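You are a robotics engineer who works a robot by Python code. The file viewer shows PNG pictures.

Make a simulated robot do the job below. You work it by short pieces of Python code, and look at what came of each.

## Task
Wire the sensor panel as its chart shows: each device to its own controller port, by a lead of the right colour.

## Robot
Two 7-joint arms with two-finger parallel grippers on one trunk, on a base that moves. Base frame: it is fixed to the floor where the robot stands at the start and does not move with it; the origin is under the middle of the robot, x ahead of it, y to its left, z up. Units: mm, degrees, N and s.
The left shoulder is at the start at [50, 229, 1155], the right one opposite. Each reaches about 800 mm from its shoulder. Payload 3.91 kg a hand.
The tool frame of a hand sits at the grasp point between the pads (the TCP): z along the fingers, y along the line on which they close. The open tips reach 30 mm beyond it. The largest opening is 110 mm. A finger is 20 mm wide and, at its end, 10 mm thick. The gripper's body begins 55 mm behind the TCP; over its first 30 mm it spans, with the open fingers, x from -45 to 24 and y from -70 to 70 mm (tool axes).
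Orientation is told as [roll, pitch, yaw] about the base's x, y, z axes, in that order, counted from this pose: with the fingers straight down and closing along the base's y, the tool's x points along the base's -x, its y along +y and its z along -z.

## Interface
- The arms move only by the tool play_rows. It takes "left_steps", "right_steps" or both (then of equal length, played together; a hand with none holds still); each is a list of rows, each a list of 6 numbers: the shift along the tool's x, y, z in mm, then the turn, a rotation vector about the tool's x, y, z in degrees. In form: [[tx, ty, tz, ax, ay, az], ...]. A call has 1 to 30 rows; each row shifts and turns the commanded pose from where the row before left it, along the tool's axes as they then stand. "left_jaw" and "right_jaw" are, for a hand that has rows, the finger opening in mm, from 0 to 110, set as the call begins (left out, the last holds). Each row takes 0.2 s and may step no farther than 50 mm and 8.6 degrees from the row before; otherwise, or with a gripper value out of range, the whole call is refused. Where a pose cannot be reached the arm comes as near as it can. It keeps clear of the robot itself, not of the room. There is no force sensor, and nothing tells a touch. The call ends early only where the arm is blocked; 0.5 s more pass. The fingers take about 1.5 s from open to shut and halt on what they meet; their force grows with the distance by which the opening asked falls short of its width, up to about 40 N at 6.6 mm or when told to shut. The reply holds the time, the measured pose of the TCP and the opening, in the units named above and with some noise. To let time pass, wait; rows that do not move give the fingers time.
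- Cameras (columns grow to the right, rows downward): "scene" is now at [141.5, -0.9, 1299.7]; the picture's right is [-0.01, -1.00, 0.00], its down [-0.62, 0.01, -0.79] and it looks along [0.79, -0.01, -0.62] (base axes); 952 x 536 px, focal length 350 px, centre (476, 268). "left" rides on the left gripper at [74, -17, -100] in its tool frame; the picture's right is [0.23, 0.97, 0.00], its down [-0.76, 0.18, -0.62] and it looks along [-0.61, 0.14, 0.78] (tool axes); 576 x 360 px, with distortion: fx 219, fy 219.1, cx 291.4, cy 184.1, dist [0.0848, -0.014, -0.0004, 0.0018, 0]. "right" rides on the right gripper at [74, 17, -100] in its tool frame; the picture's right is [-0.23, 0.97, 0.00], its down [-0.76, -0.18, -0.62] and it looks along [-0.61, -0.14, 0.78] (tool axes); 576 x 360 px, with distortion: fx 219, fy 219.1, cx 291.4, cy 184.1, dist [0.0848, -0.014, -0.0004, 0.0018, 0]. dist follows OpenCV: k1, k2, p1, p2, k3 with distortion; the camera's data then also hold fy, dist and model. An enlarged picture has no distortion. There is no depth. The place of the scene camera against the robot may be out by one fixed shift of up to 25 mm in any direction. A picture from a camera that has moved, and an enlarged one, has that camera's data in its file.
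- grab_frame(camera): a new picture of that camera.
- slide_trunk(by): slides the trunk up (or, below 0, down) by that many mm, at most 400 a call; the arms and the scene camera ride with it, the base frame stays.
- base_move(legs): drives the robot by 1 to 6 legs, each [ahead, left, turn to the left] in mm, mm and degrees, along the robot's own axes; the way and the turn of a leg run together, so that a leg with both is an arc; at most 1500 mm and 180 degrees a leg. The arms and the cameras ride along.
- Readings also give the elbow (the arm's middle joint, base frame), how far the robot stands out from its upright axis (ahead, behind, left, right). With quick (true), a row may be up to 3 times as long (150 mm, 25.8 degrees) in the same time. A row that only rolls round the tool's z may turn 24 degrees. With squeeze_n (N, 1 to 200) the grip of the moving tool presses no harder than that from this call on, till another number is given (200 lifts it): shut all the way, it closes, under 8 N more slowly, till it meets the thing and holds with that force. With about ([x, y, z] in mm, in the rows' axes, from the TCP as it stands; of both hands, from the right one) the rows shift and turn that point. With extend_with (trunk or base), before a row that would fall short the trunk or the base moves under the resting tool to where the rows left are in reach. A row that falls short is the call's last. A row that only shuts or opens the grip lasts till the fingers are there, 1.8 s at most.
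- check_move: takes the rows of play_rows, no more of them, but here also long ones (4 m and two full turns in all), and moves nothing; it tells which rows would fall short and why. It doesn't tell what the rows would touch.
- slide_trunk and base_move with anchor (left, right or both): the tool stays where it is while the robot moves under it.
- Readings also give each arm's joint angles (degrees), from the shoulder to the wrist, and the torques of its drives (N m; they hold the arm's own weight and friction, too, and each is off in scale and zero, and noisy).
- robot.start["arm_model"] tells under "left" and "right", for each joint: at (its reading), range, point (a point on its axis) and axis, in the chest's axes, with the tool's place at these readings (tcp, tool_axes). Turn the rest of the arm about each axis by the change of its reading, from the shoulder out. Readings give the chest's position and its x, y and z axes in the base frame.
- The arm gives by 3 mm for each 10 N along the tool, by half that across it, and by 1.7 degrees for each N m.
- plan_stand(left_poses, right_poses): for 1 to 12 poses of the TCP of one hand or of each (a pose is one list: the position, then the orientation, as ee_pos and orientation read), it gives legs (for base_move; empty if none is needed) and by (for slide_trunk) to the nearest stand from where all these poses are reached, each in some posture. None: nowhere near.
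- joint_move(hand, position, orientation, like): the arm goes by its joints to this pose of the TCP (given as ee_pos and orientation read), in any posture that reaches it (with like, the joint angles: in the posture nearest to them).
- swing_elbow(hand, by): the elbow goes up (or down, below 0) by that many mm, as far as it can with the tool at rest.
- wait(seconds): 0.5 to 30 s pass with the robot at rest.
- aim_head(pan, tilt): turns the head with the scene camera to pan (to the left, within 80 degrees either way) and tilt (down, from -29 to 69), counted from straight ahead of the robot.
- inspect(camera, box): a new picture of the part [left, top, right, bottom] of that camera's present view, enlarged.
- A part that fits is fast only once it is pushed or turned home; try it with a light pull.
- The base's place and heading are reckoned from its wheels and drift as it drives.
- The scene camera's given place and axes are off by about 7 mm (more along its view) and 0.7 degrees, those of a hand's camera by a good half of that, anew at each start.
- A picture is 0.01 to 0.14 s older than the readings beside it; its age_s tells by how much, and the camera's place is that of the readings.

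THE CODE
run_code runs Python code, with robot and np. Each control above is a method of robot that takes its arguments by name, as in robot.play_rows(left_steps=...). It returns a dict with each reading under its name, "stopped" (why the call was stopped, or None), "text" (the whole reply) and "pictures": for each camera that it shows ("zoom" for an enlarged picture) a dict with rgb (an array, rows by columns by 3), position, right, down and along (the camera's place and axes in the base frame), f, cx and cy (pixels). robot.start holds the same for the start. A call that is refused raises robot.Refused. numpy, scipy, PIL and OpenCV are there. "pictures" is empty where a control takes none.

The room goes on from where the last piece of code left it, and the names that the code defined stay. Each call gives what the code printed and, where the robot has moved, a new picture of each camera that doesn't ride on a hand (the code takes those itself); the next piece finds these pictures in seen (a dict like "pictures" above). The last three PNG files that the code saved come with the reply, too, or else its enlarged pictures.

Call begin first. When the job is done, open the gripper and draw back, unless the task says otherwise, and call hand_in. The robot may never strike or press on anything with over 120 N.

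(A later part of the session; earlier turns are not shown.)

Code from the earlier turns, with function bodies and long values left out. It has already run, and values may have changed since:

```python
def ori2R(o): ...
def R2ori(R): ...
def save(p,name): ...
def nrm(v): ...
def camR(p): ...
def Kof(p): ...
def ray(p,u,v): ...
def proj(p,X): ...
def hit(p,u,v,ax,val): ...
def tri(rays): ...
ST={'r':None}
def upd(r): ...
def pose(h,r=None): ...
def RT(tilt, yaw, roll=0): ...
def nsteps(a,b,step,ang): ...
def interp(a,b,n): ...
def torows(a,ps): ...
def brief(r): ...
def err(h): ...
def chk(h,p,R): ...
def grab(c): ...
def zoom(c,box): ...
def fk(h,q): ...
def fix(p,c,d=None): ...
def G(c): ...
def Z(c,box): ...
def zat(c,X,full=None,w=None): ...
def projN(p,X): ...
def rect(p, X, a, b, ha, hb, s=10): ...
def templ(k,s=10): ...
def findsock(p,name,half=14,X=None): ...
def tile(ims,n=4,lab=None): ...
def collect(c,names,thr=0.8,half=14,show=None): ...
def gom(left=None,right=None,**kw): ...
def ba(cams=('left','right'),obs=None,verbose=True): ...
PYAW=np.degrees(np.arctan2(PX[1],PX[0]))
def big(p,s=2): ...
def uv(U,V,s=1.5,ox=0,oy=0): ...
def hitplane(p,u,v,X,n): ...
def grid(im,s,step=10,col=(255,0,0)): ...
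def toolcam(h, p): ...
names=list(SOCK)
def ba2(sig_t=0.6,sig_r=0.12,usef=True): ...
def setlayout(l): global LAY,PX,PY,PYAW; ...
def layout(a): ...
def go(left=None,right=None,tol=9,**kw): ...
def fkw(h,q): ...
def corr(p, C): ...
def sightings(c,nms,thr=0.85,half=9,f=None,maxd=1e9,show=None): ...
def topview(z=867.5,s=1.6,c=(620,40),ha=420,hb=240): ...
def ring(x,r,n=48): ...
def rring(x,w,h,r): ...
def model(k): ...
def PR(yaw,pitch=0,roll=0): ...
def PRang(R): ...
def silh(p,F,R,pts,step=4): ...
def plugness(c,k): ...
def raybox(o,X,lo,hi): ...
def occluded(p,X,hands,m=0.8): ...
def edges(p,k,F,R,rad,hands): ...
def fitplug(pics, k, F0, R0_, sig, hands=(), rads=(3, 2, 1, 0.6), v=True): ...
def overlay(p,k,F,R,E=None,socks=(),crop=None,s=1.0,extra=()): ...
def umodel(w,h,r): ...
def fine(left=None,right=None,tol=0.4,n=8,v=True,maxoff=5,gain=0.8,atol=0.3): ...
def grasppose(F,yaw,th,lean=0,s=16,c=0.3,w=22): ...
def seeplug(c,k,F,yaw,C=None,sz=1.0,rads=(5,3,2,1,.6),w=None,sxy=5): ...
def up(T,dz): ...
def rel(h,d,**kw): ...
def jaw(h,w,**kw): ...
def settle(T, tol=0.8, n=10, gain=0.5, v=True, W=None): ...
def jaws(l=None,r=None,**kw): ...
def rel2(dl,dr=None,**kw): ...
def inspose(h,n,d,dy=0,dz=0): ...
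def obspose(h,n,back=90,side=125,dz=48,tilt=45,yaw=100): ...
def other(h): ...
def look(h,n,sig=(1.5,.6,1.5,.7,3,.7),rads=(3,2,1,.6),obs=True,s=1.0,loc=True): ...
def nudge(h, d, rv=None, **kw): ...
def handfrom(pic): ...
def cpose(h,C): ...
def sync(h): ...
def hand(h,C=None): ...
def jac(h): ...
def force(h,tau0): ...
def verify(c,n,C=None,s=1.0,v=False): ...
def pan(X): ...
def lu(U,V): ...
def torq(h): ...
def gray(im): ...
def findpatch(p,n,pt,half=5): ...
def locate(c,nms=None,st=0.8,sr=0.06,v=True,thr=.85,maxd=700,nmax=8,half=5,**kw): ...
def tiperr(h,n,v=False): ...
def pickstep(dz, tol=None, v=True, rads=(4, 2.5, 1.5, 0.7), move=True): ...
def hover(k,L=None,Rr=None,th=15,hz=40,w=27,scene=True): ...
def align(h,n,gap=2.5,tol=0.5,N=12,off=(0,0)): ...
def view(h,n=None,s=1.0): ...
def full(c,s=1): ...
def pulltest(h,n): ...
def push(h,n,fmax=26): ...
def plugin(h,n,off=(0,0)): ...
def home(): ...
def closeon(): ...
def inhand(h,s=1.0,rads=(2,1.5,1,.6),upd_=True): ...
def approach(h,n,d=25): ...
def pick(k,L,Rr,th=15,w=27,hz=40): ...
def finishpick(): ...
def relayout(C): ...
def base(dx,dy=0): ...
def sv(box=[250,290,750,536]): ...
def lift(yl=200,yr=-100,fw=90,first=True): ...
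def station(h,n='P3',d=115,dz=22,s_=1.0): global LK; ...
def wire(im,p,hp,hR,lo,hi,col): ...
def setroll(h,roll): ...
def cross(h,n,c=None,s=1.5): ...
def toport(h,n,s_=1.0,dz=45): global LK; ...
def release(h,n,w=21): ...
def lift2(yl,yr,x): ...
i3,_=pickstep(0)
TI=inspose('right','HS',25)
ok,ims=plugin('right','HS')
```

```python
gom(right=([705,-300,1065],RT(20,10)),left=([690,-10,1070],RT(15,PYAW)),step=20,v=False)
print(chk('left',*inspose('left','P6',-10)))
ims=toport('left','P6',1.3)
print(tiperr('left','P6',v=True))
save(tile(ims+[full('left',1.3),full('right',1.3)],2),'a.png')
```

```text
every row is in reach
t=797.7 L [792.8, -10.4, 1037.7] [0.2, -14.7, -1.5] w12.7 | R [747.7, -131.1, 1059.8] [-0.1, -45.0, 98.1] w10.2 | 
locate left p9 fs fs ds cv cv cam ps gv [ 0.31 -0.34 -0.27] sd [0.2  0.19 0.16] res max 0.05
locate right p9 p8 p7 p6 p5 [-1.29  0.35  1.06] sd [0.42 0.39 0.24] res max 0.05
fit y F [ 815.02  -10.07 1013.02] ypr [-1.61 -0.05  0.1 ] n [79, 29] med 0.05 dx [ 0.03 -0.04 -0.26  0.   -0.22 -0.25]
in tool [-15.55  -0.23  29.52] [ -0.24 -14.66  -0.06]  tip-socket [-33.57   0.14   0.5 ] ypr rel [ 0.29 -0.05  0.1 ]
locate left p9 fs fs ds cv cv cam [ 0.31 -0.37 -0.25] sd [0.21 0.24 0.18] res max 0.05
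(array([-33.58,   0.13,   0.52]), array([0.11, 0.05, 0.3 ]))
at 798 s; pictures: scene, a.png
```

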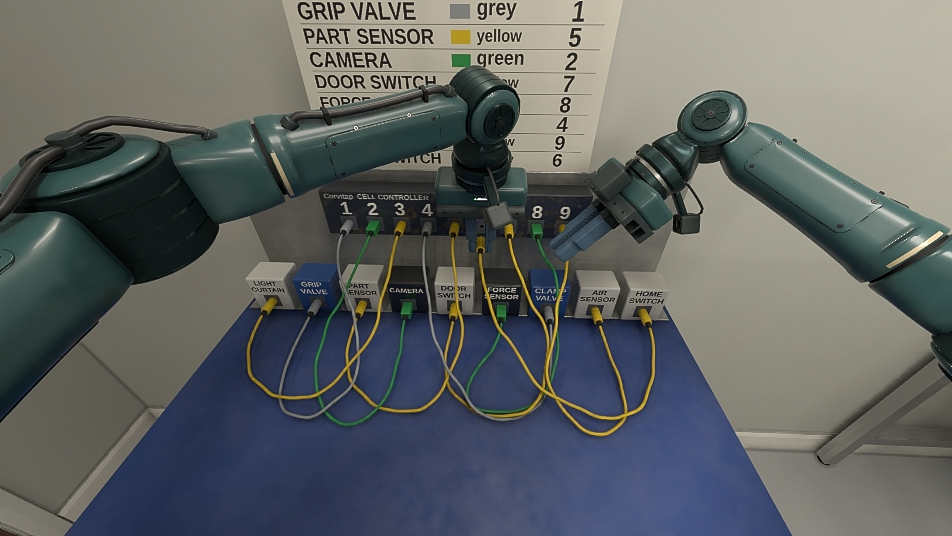

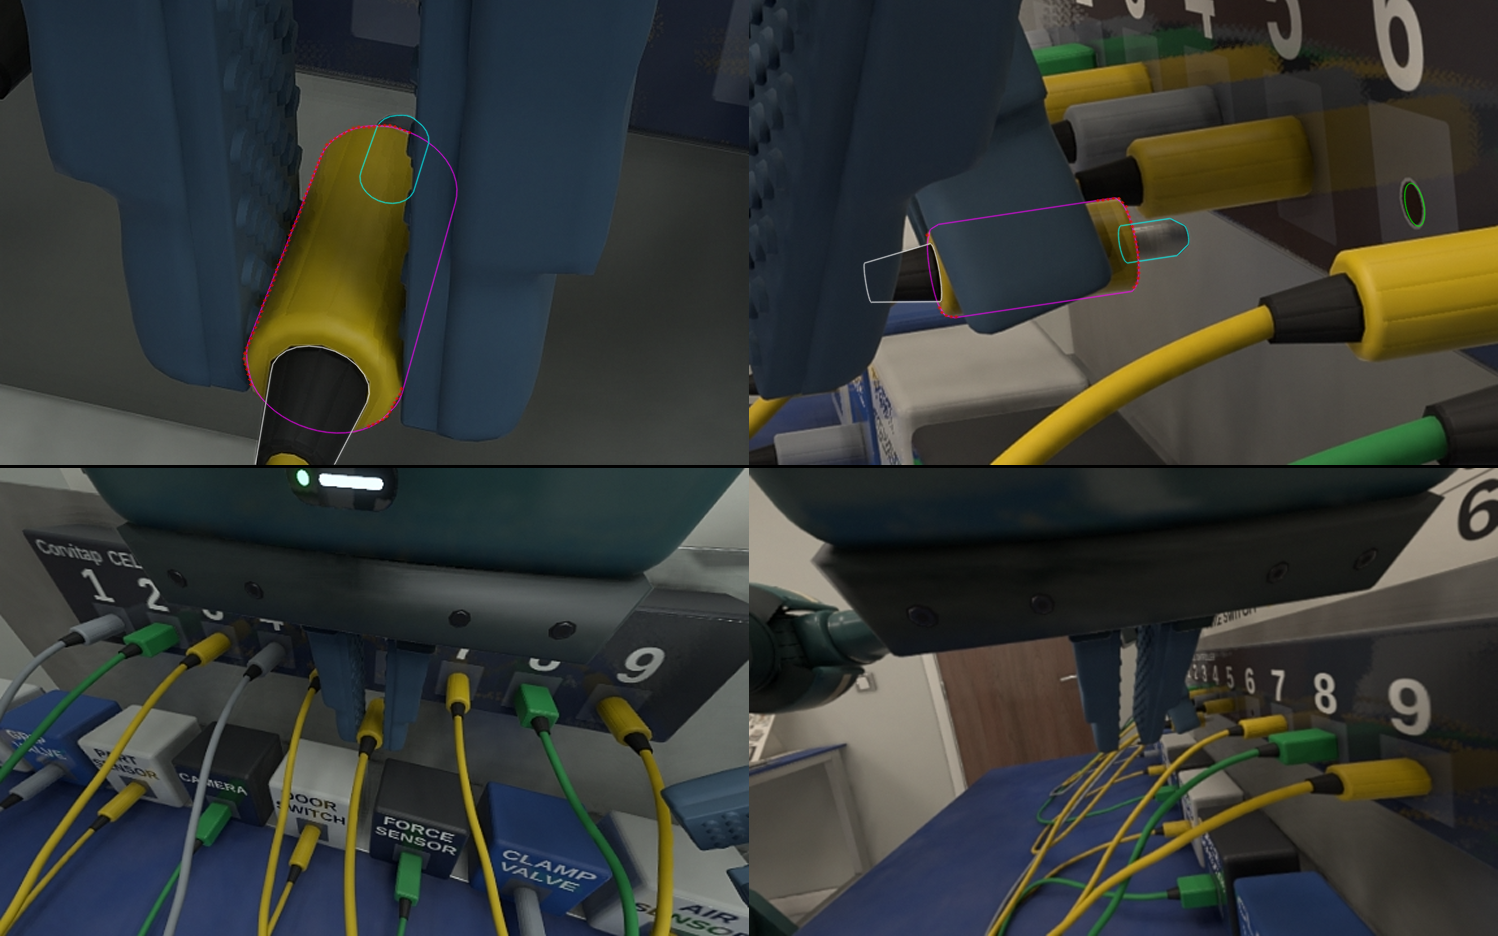

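```python
ok,ims=plugin('left','P6'); print(ok); ims.append(verify('right','P6') if ok else cross('left','P6',s=1)); save(tile(ims,2),'a.png')
```

```text
align 0 [-33.57   0.13   0.52] [0.03 0.05 0.3 ]
  align 1 [-6.9   1.09 -0.54] [0.03 0.07 0.31]
  align 2 [-3.89  1.24  0.43] [0.04 0.14 0.33]
  align 3 [-2.3   0.23  0.58] [0.02 0.01 0.17]
  align 4 [-2.32  0.24  0.49] [ 0.02 -0.01  0.18]
  push cmd 0.7 [-0.48 -0.16  0.21] F [ 1.  0. -1.]
  push cmd 3.7 [ 1.58 -0.19  0.24] F [ 3.  0. -3.]
  push cmd 6.7 [ 2.96 -0.25  0.24] F [ 5.  0. -2.]
  push cmd 9.7 [ 4.19 -0.25  0.25] F [ 8. -1. -0.]
  push cmd 11.7 [ 5.07 -0.28  0.22] F [11. -1. -2.]
  push cmd 13.7 [ 8.83 -0.18  0.19] F [ 9. -1. -2.]
  push cmd 15.7 [ 9.   -0.26  0.19] F [11. -0. -0.]
  pull 1.5 [ 8.99 -0.22  0.29] [-3.3 -0.1 -2.8]
 inhand left was [-15.55  -0.23  29.52] now [-15.55  -0.2   29.47] [ -0.17 -14.53  -0.04] 79
t=811.4 L [785.6, -10.1, 1085.2] [0.1, -14.7, -1.5] w21.5 | R [747.5, -131.2, 1059.3] [0.0, -45.2, 98.0] w10.2 | 
verify left P6 front face - socket [ 0.17 -0.09  0.01] 70
RESULT P6 True
True
verify right P6 front face - socket [0.1  0.02 0.07] 53
at 811 s; pictures: scene, a.png
```

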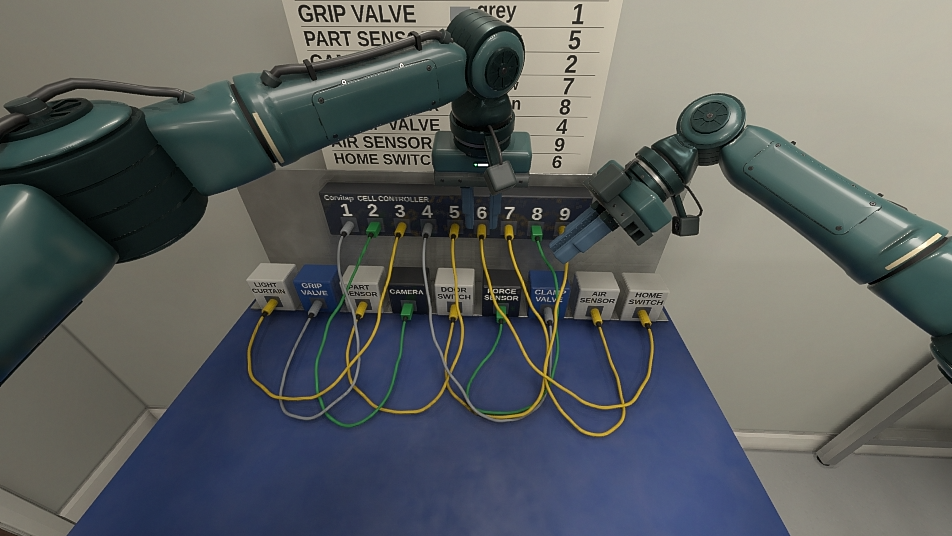

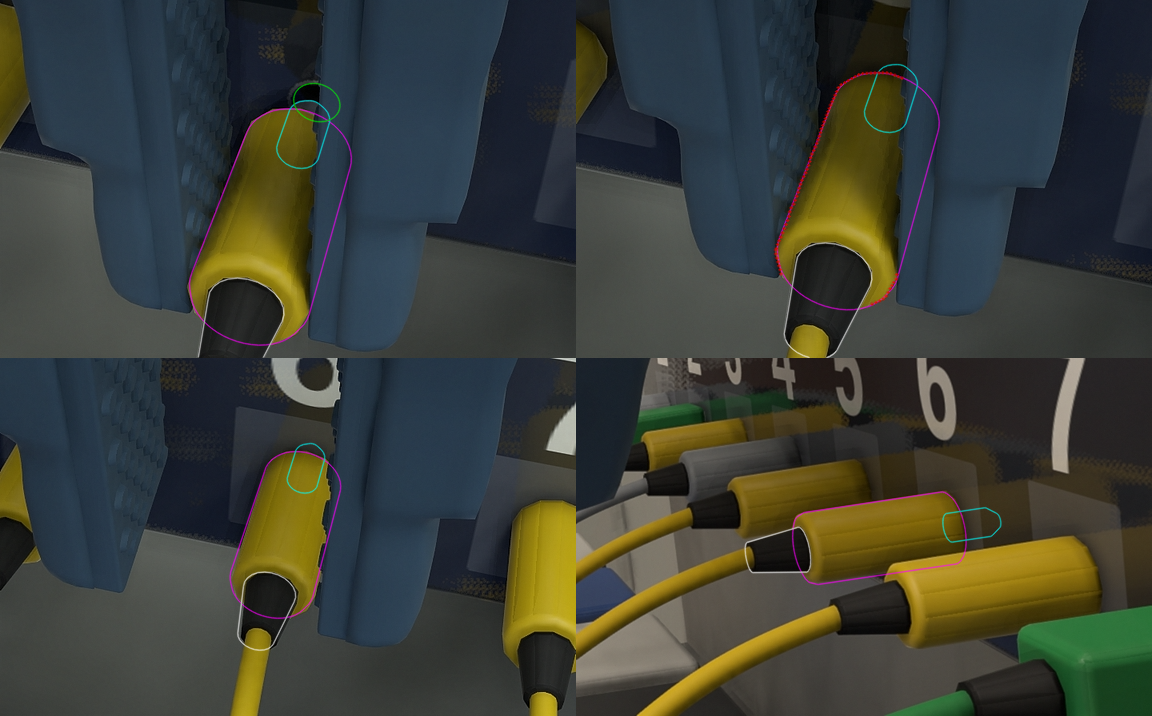

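```python
gom(left=([720,60,1110],RT(20,0)),right=([700,-230,1100],RT(30,50)),step=25,v=False)
gom(left=([660,310,1080],RT(20,0)),right=([660,-310,1080],RT(20,0)),step=30,lj=110,rj=110)
```

```text
t=815.8 L [661.6, 310.3, 1082.1] [0.0, -20.2, 0.1] w110.2 | R [660.0, -308.6, 1079.5] [0.0, -19.6, -0.1] w110.2 |
at 816 s; pictures: scene
```

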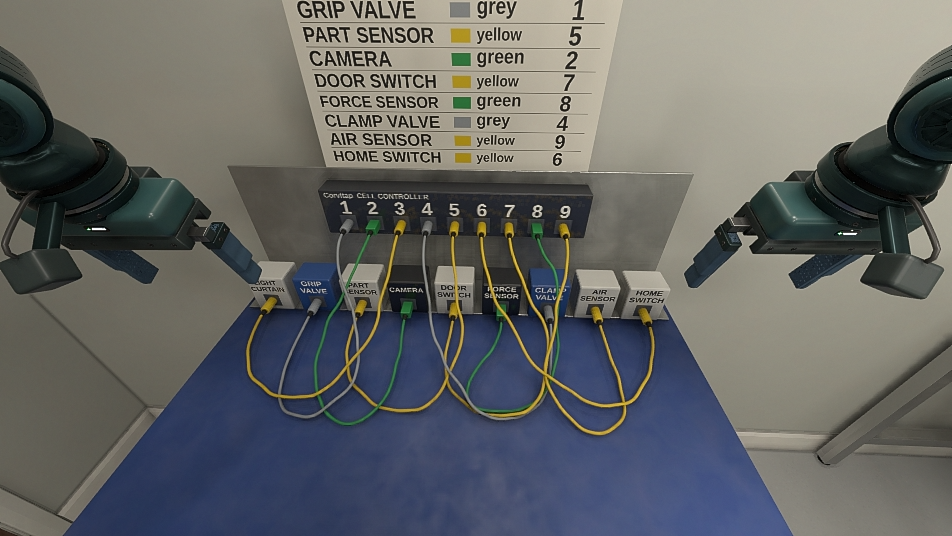

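```python
C=locate('scene'); ims=[verify('scene',n,C) for n in names]
save(tile(ims,6),'a.png')
from PIL import Image
r=robot.inspect(camera='scene',box=[230,180,690,440]); Image.fromarray(r['pictures']['zoom']['rgb']).save('b.png')
r=robot.inspect(camera='scene',box=[420,280,670,440]); Image.fromarray(r['pictures']['zoom']['rgb']).save('c.png')
```

```text
locate scene p6 p7 p5 p8 p4 p9 p3 fs p2 ds ds cv cam cam p1 as as ps ps hs hs gv gv [-0.01 -0.05 -0.16] sd [0.55 0.38 0.65] res max 0.09
verify scene LC front face - socket [0.24 0.01 0.03] 64
verify scene GV front face - socket [0.11 0.04 0.04] 61
verify scene PS front face - socket [0.27 0.07 0.02] 59
verify scene CAM front face - socket [-0.13  0.08 -0.02] 68
verify scene DS front face - socket [ 0.23 -0.04  0.06] 46
verify scene FS front face - socket [ 0.21 -0.16 -0.04] 57
verify scene CV front face - socket [ 0.09 -0.07  0.04] 58
verify scene AS front face - socket [ 0.21 -0.02  0.04] 60
verify scene HS front face - socket [ 0.28  0.1  -0.03] 63
verify scene P1 front face - socket [ 0.24 -0.01 -0.02] 56
verify scene P2 front face - socket [-0.12  0.11  0.04] 71
verify scene P3 front face - socket [0.18 0.05 0.03] 55
verify scene P4 front face - socket [ 0.27 -0.01  0.01] 54
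verify scene P5 front face - socket [0.17 0.07 0.01] 54
verify scene P6 front face - socket [ 0.17 -0.08  0.  ] 53
verify scene P7 front face - socket [ 0.01 -0.04  0.04] 53
verify scene P8 front face - socket [ 0.17 -0.14 -0.05] 70
verify scene P9 front face - socket [ 0.42 -0.   -0.04] 55
at 816 s; pictures: b.png, c.png
```

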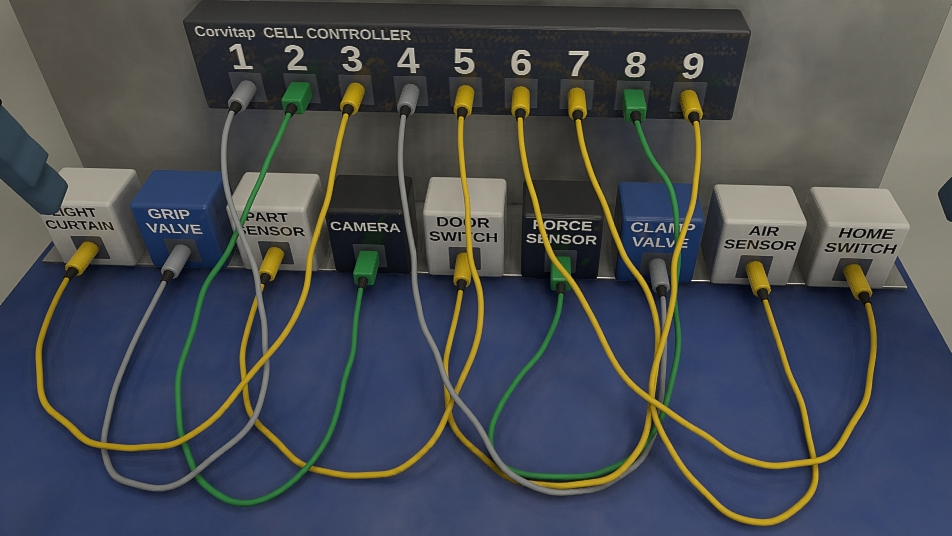

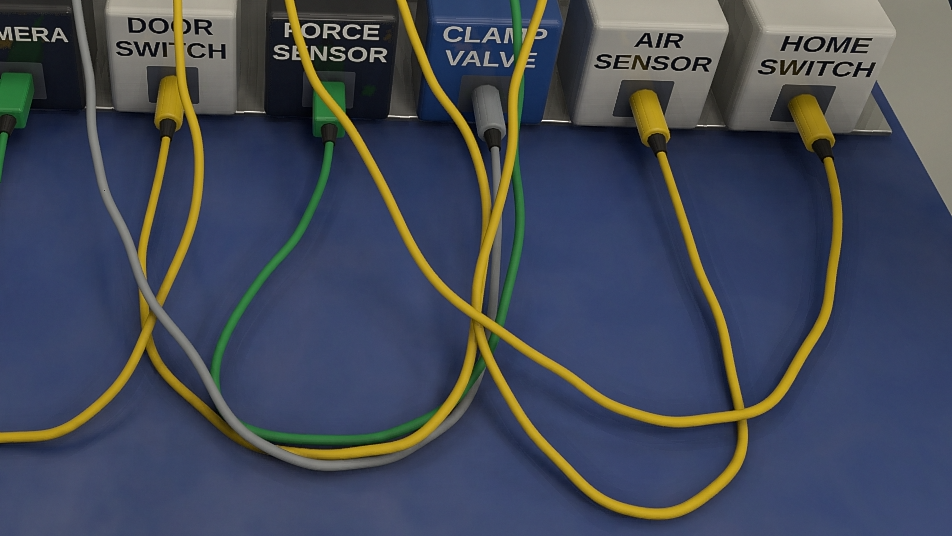

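```python
r=robot.grab_frame(camera='right'); im=r['pictures']['right']['rgb']; Image.fromarray(im).resize((1152,720)).save('a.png')
r=robot.inspect(camera='right',box=[0,60,300,300]); Image.fromarray(r['pictures']['zoom']['rgb']).save('b.png')
robot.aim_head(pan=0,tilt=15)
r=robot.inspect(camera='scene',box=[250,40,700,470]); Image.fromarray(r['pictures']['zoom']['rgb']).save('c.png')
r=robot.aim_head(pan=0,tilt=38)
```

```text
at 818 s; pictures: scene, a.png, b.png, c.png
```

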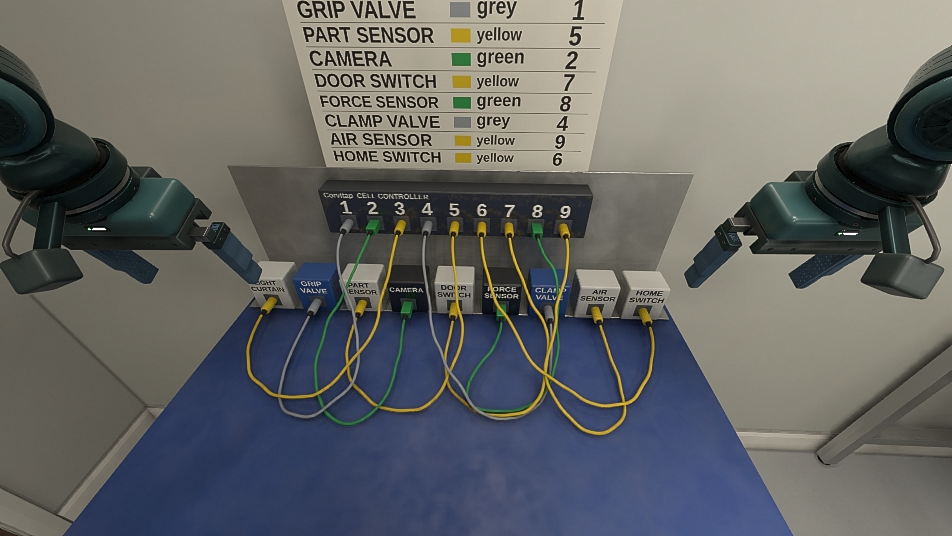

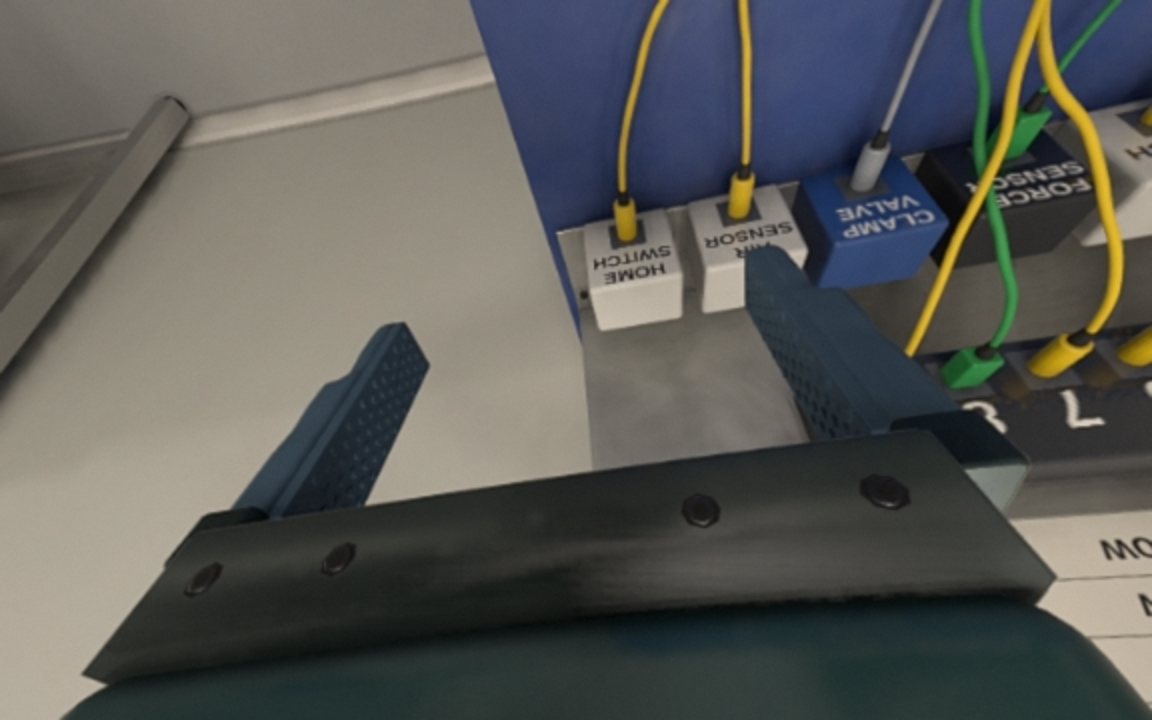

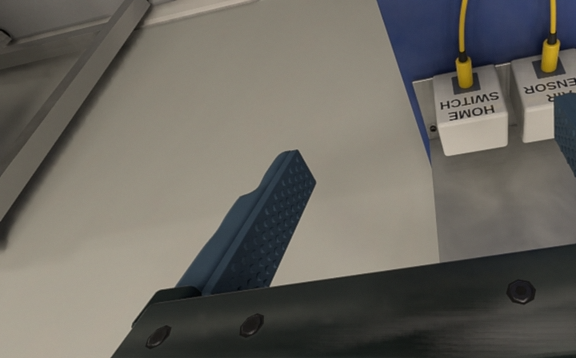

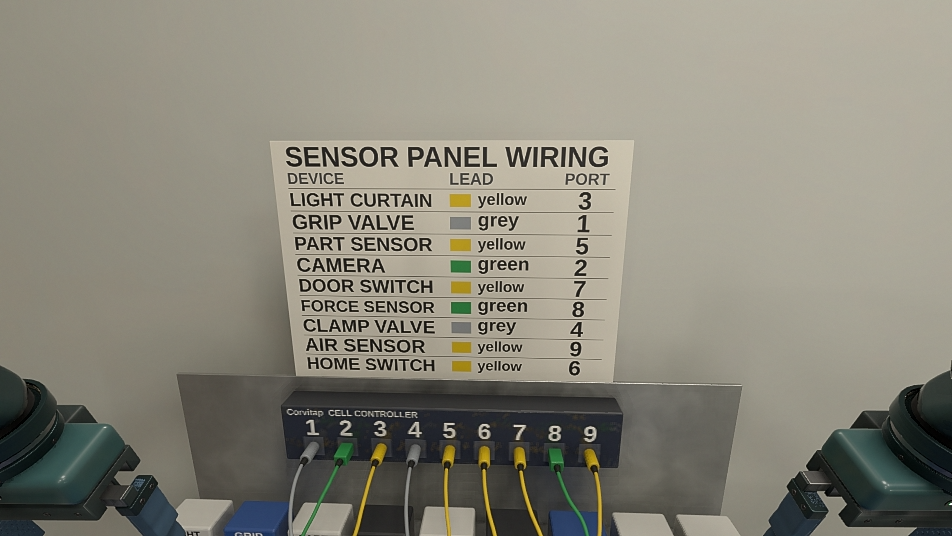

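```python
r=robot.inspect(camera='scene',box=[510,315,600,405]); Image.fromarray(r['pictures']['zoom']['rgb']).save('a.png')
base(-100)
r=robot.inspect(camera='scene',box=[260,150,670,400]); Image.fromarray(r['pictures']['zoom']['rgb']).save('b.png')
```

```text
t=819.8 L [561.3, 308.5, 1081.6] [0.1, -20.2, 0.0] w110.2 | R [559.1, -309.4, 1079.6] [0.0, -19.7, -0.1] w110.2 |  [117.9, 3.1, -0.1] [1.0, 0.0049, 0.0005]
scene fix (array([-0.41,  0.14,  0.13]), array([-0.02,  0.02, -0.02]), (15, array([0.64, 1.05, 1.  ]), np.float64(0.061738598150850914)))
layout [799.6   34.58 887.52  -1.89]
at 820 s; pictures: scene, a.png, b.png
```

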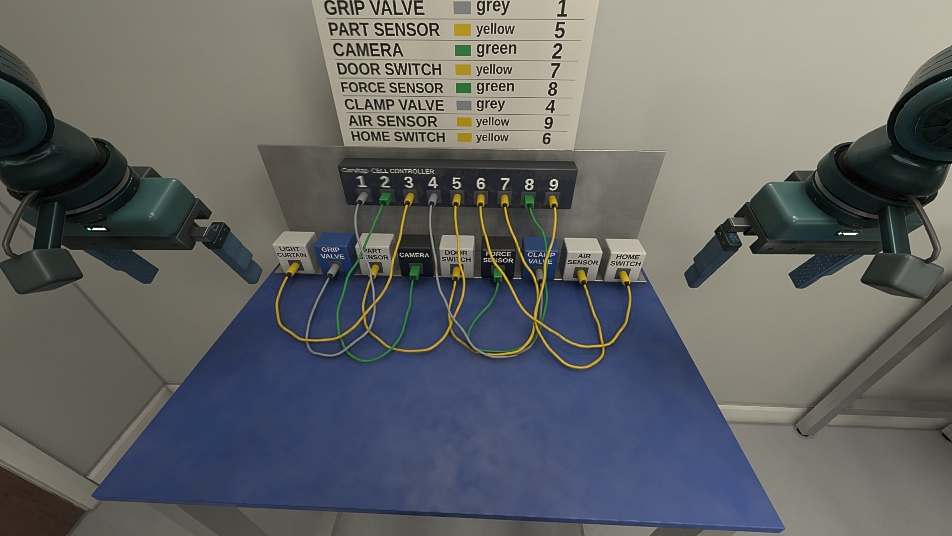

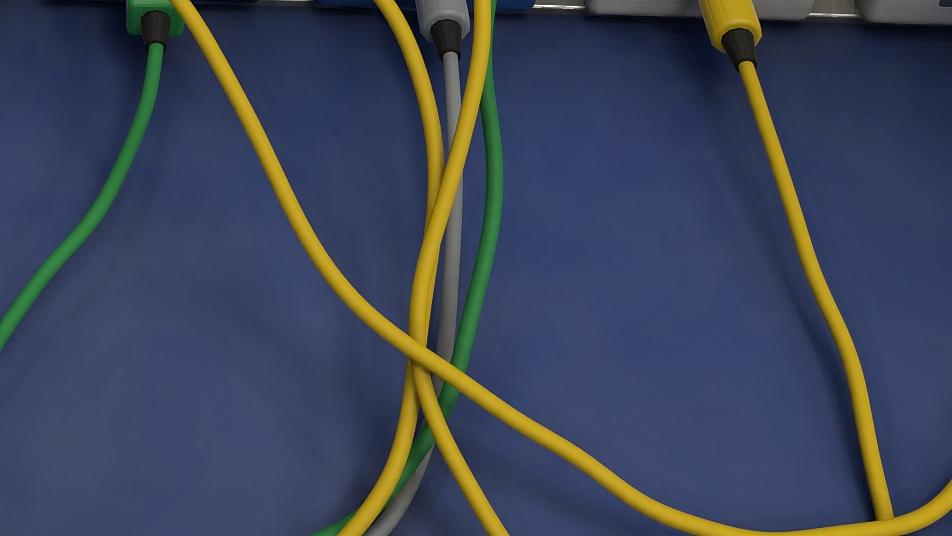

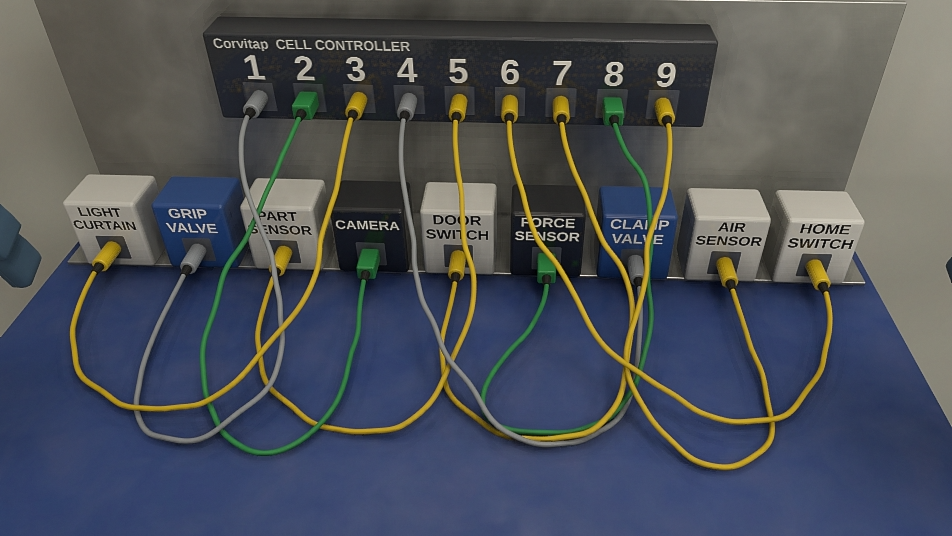

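Request:
hand_in()

```text
Handed in.
```

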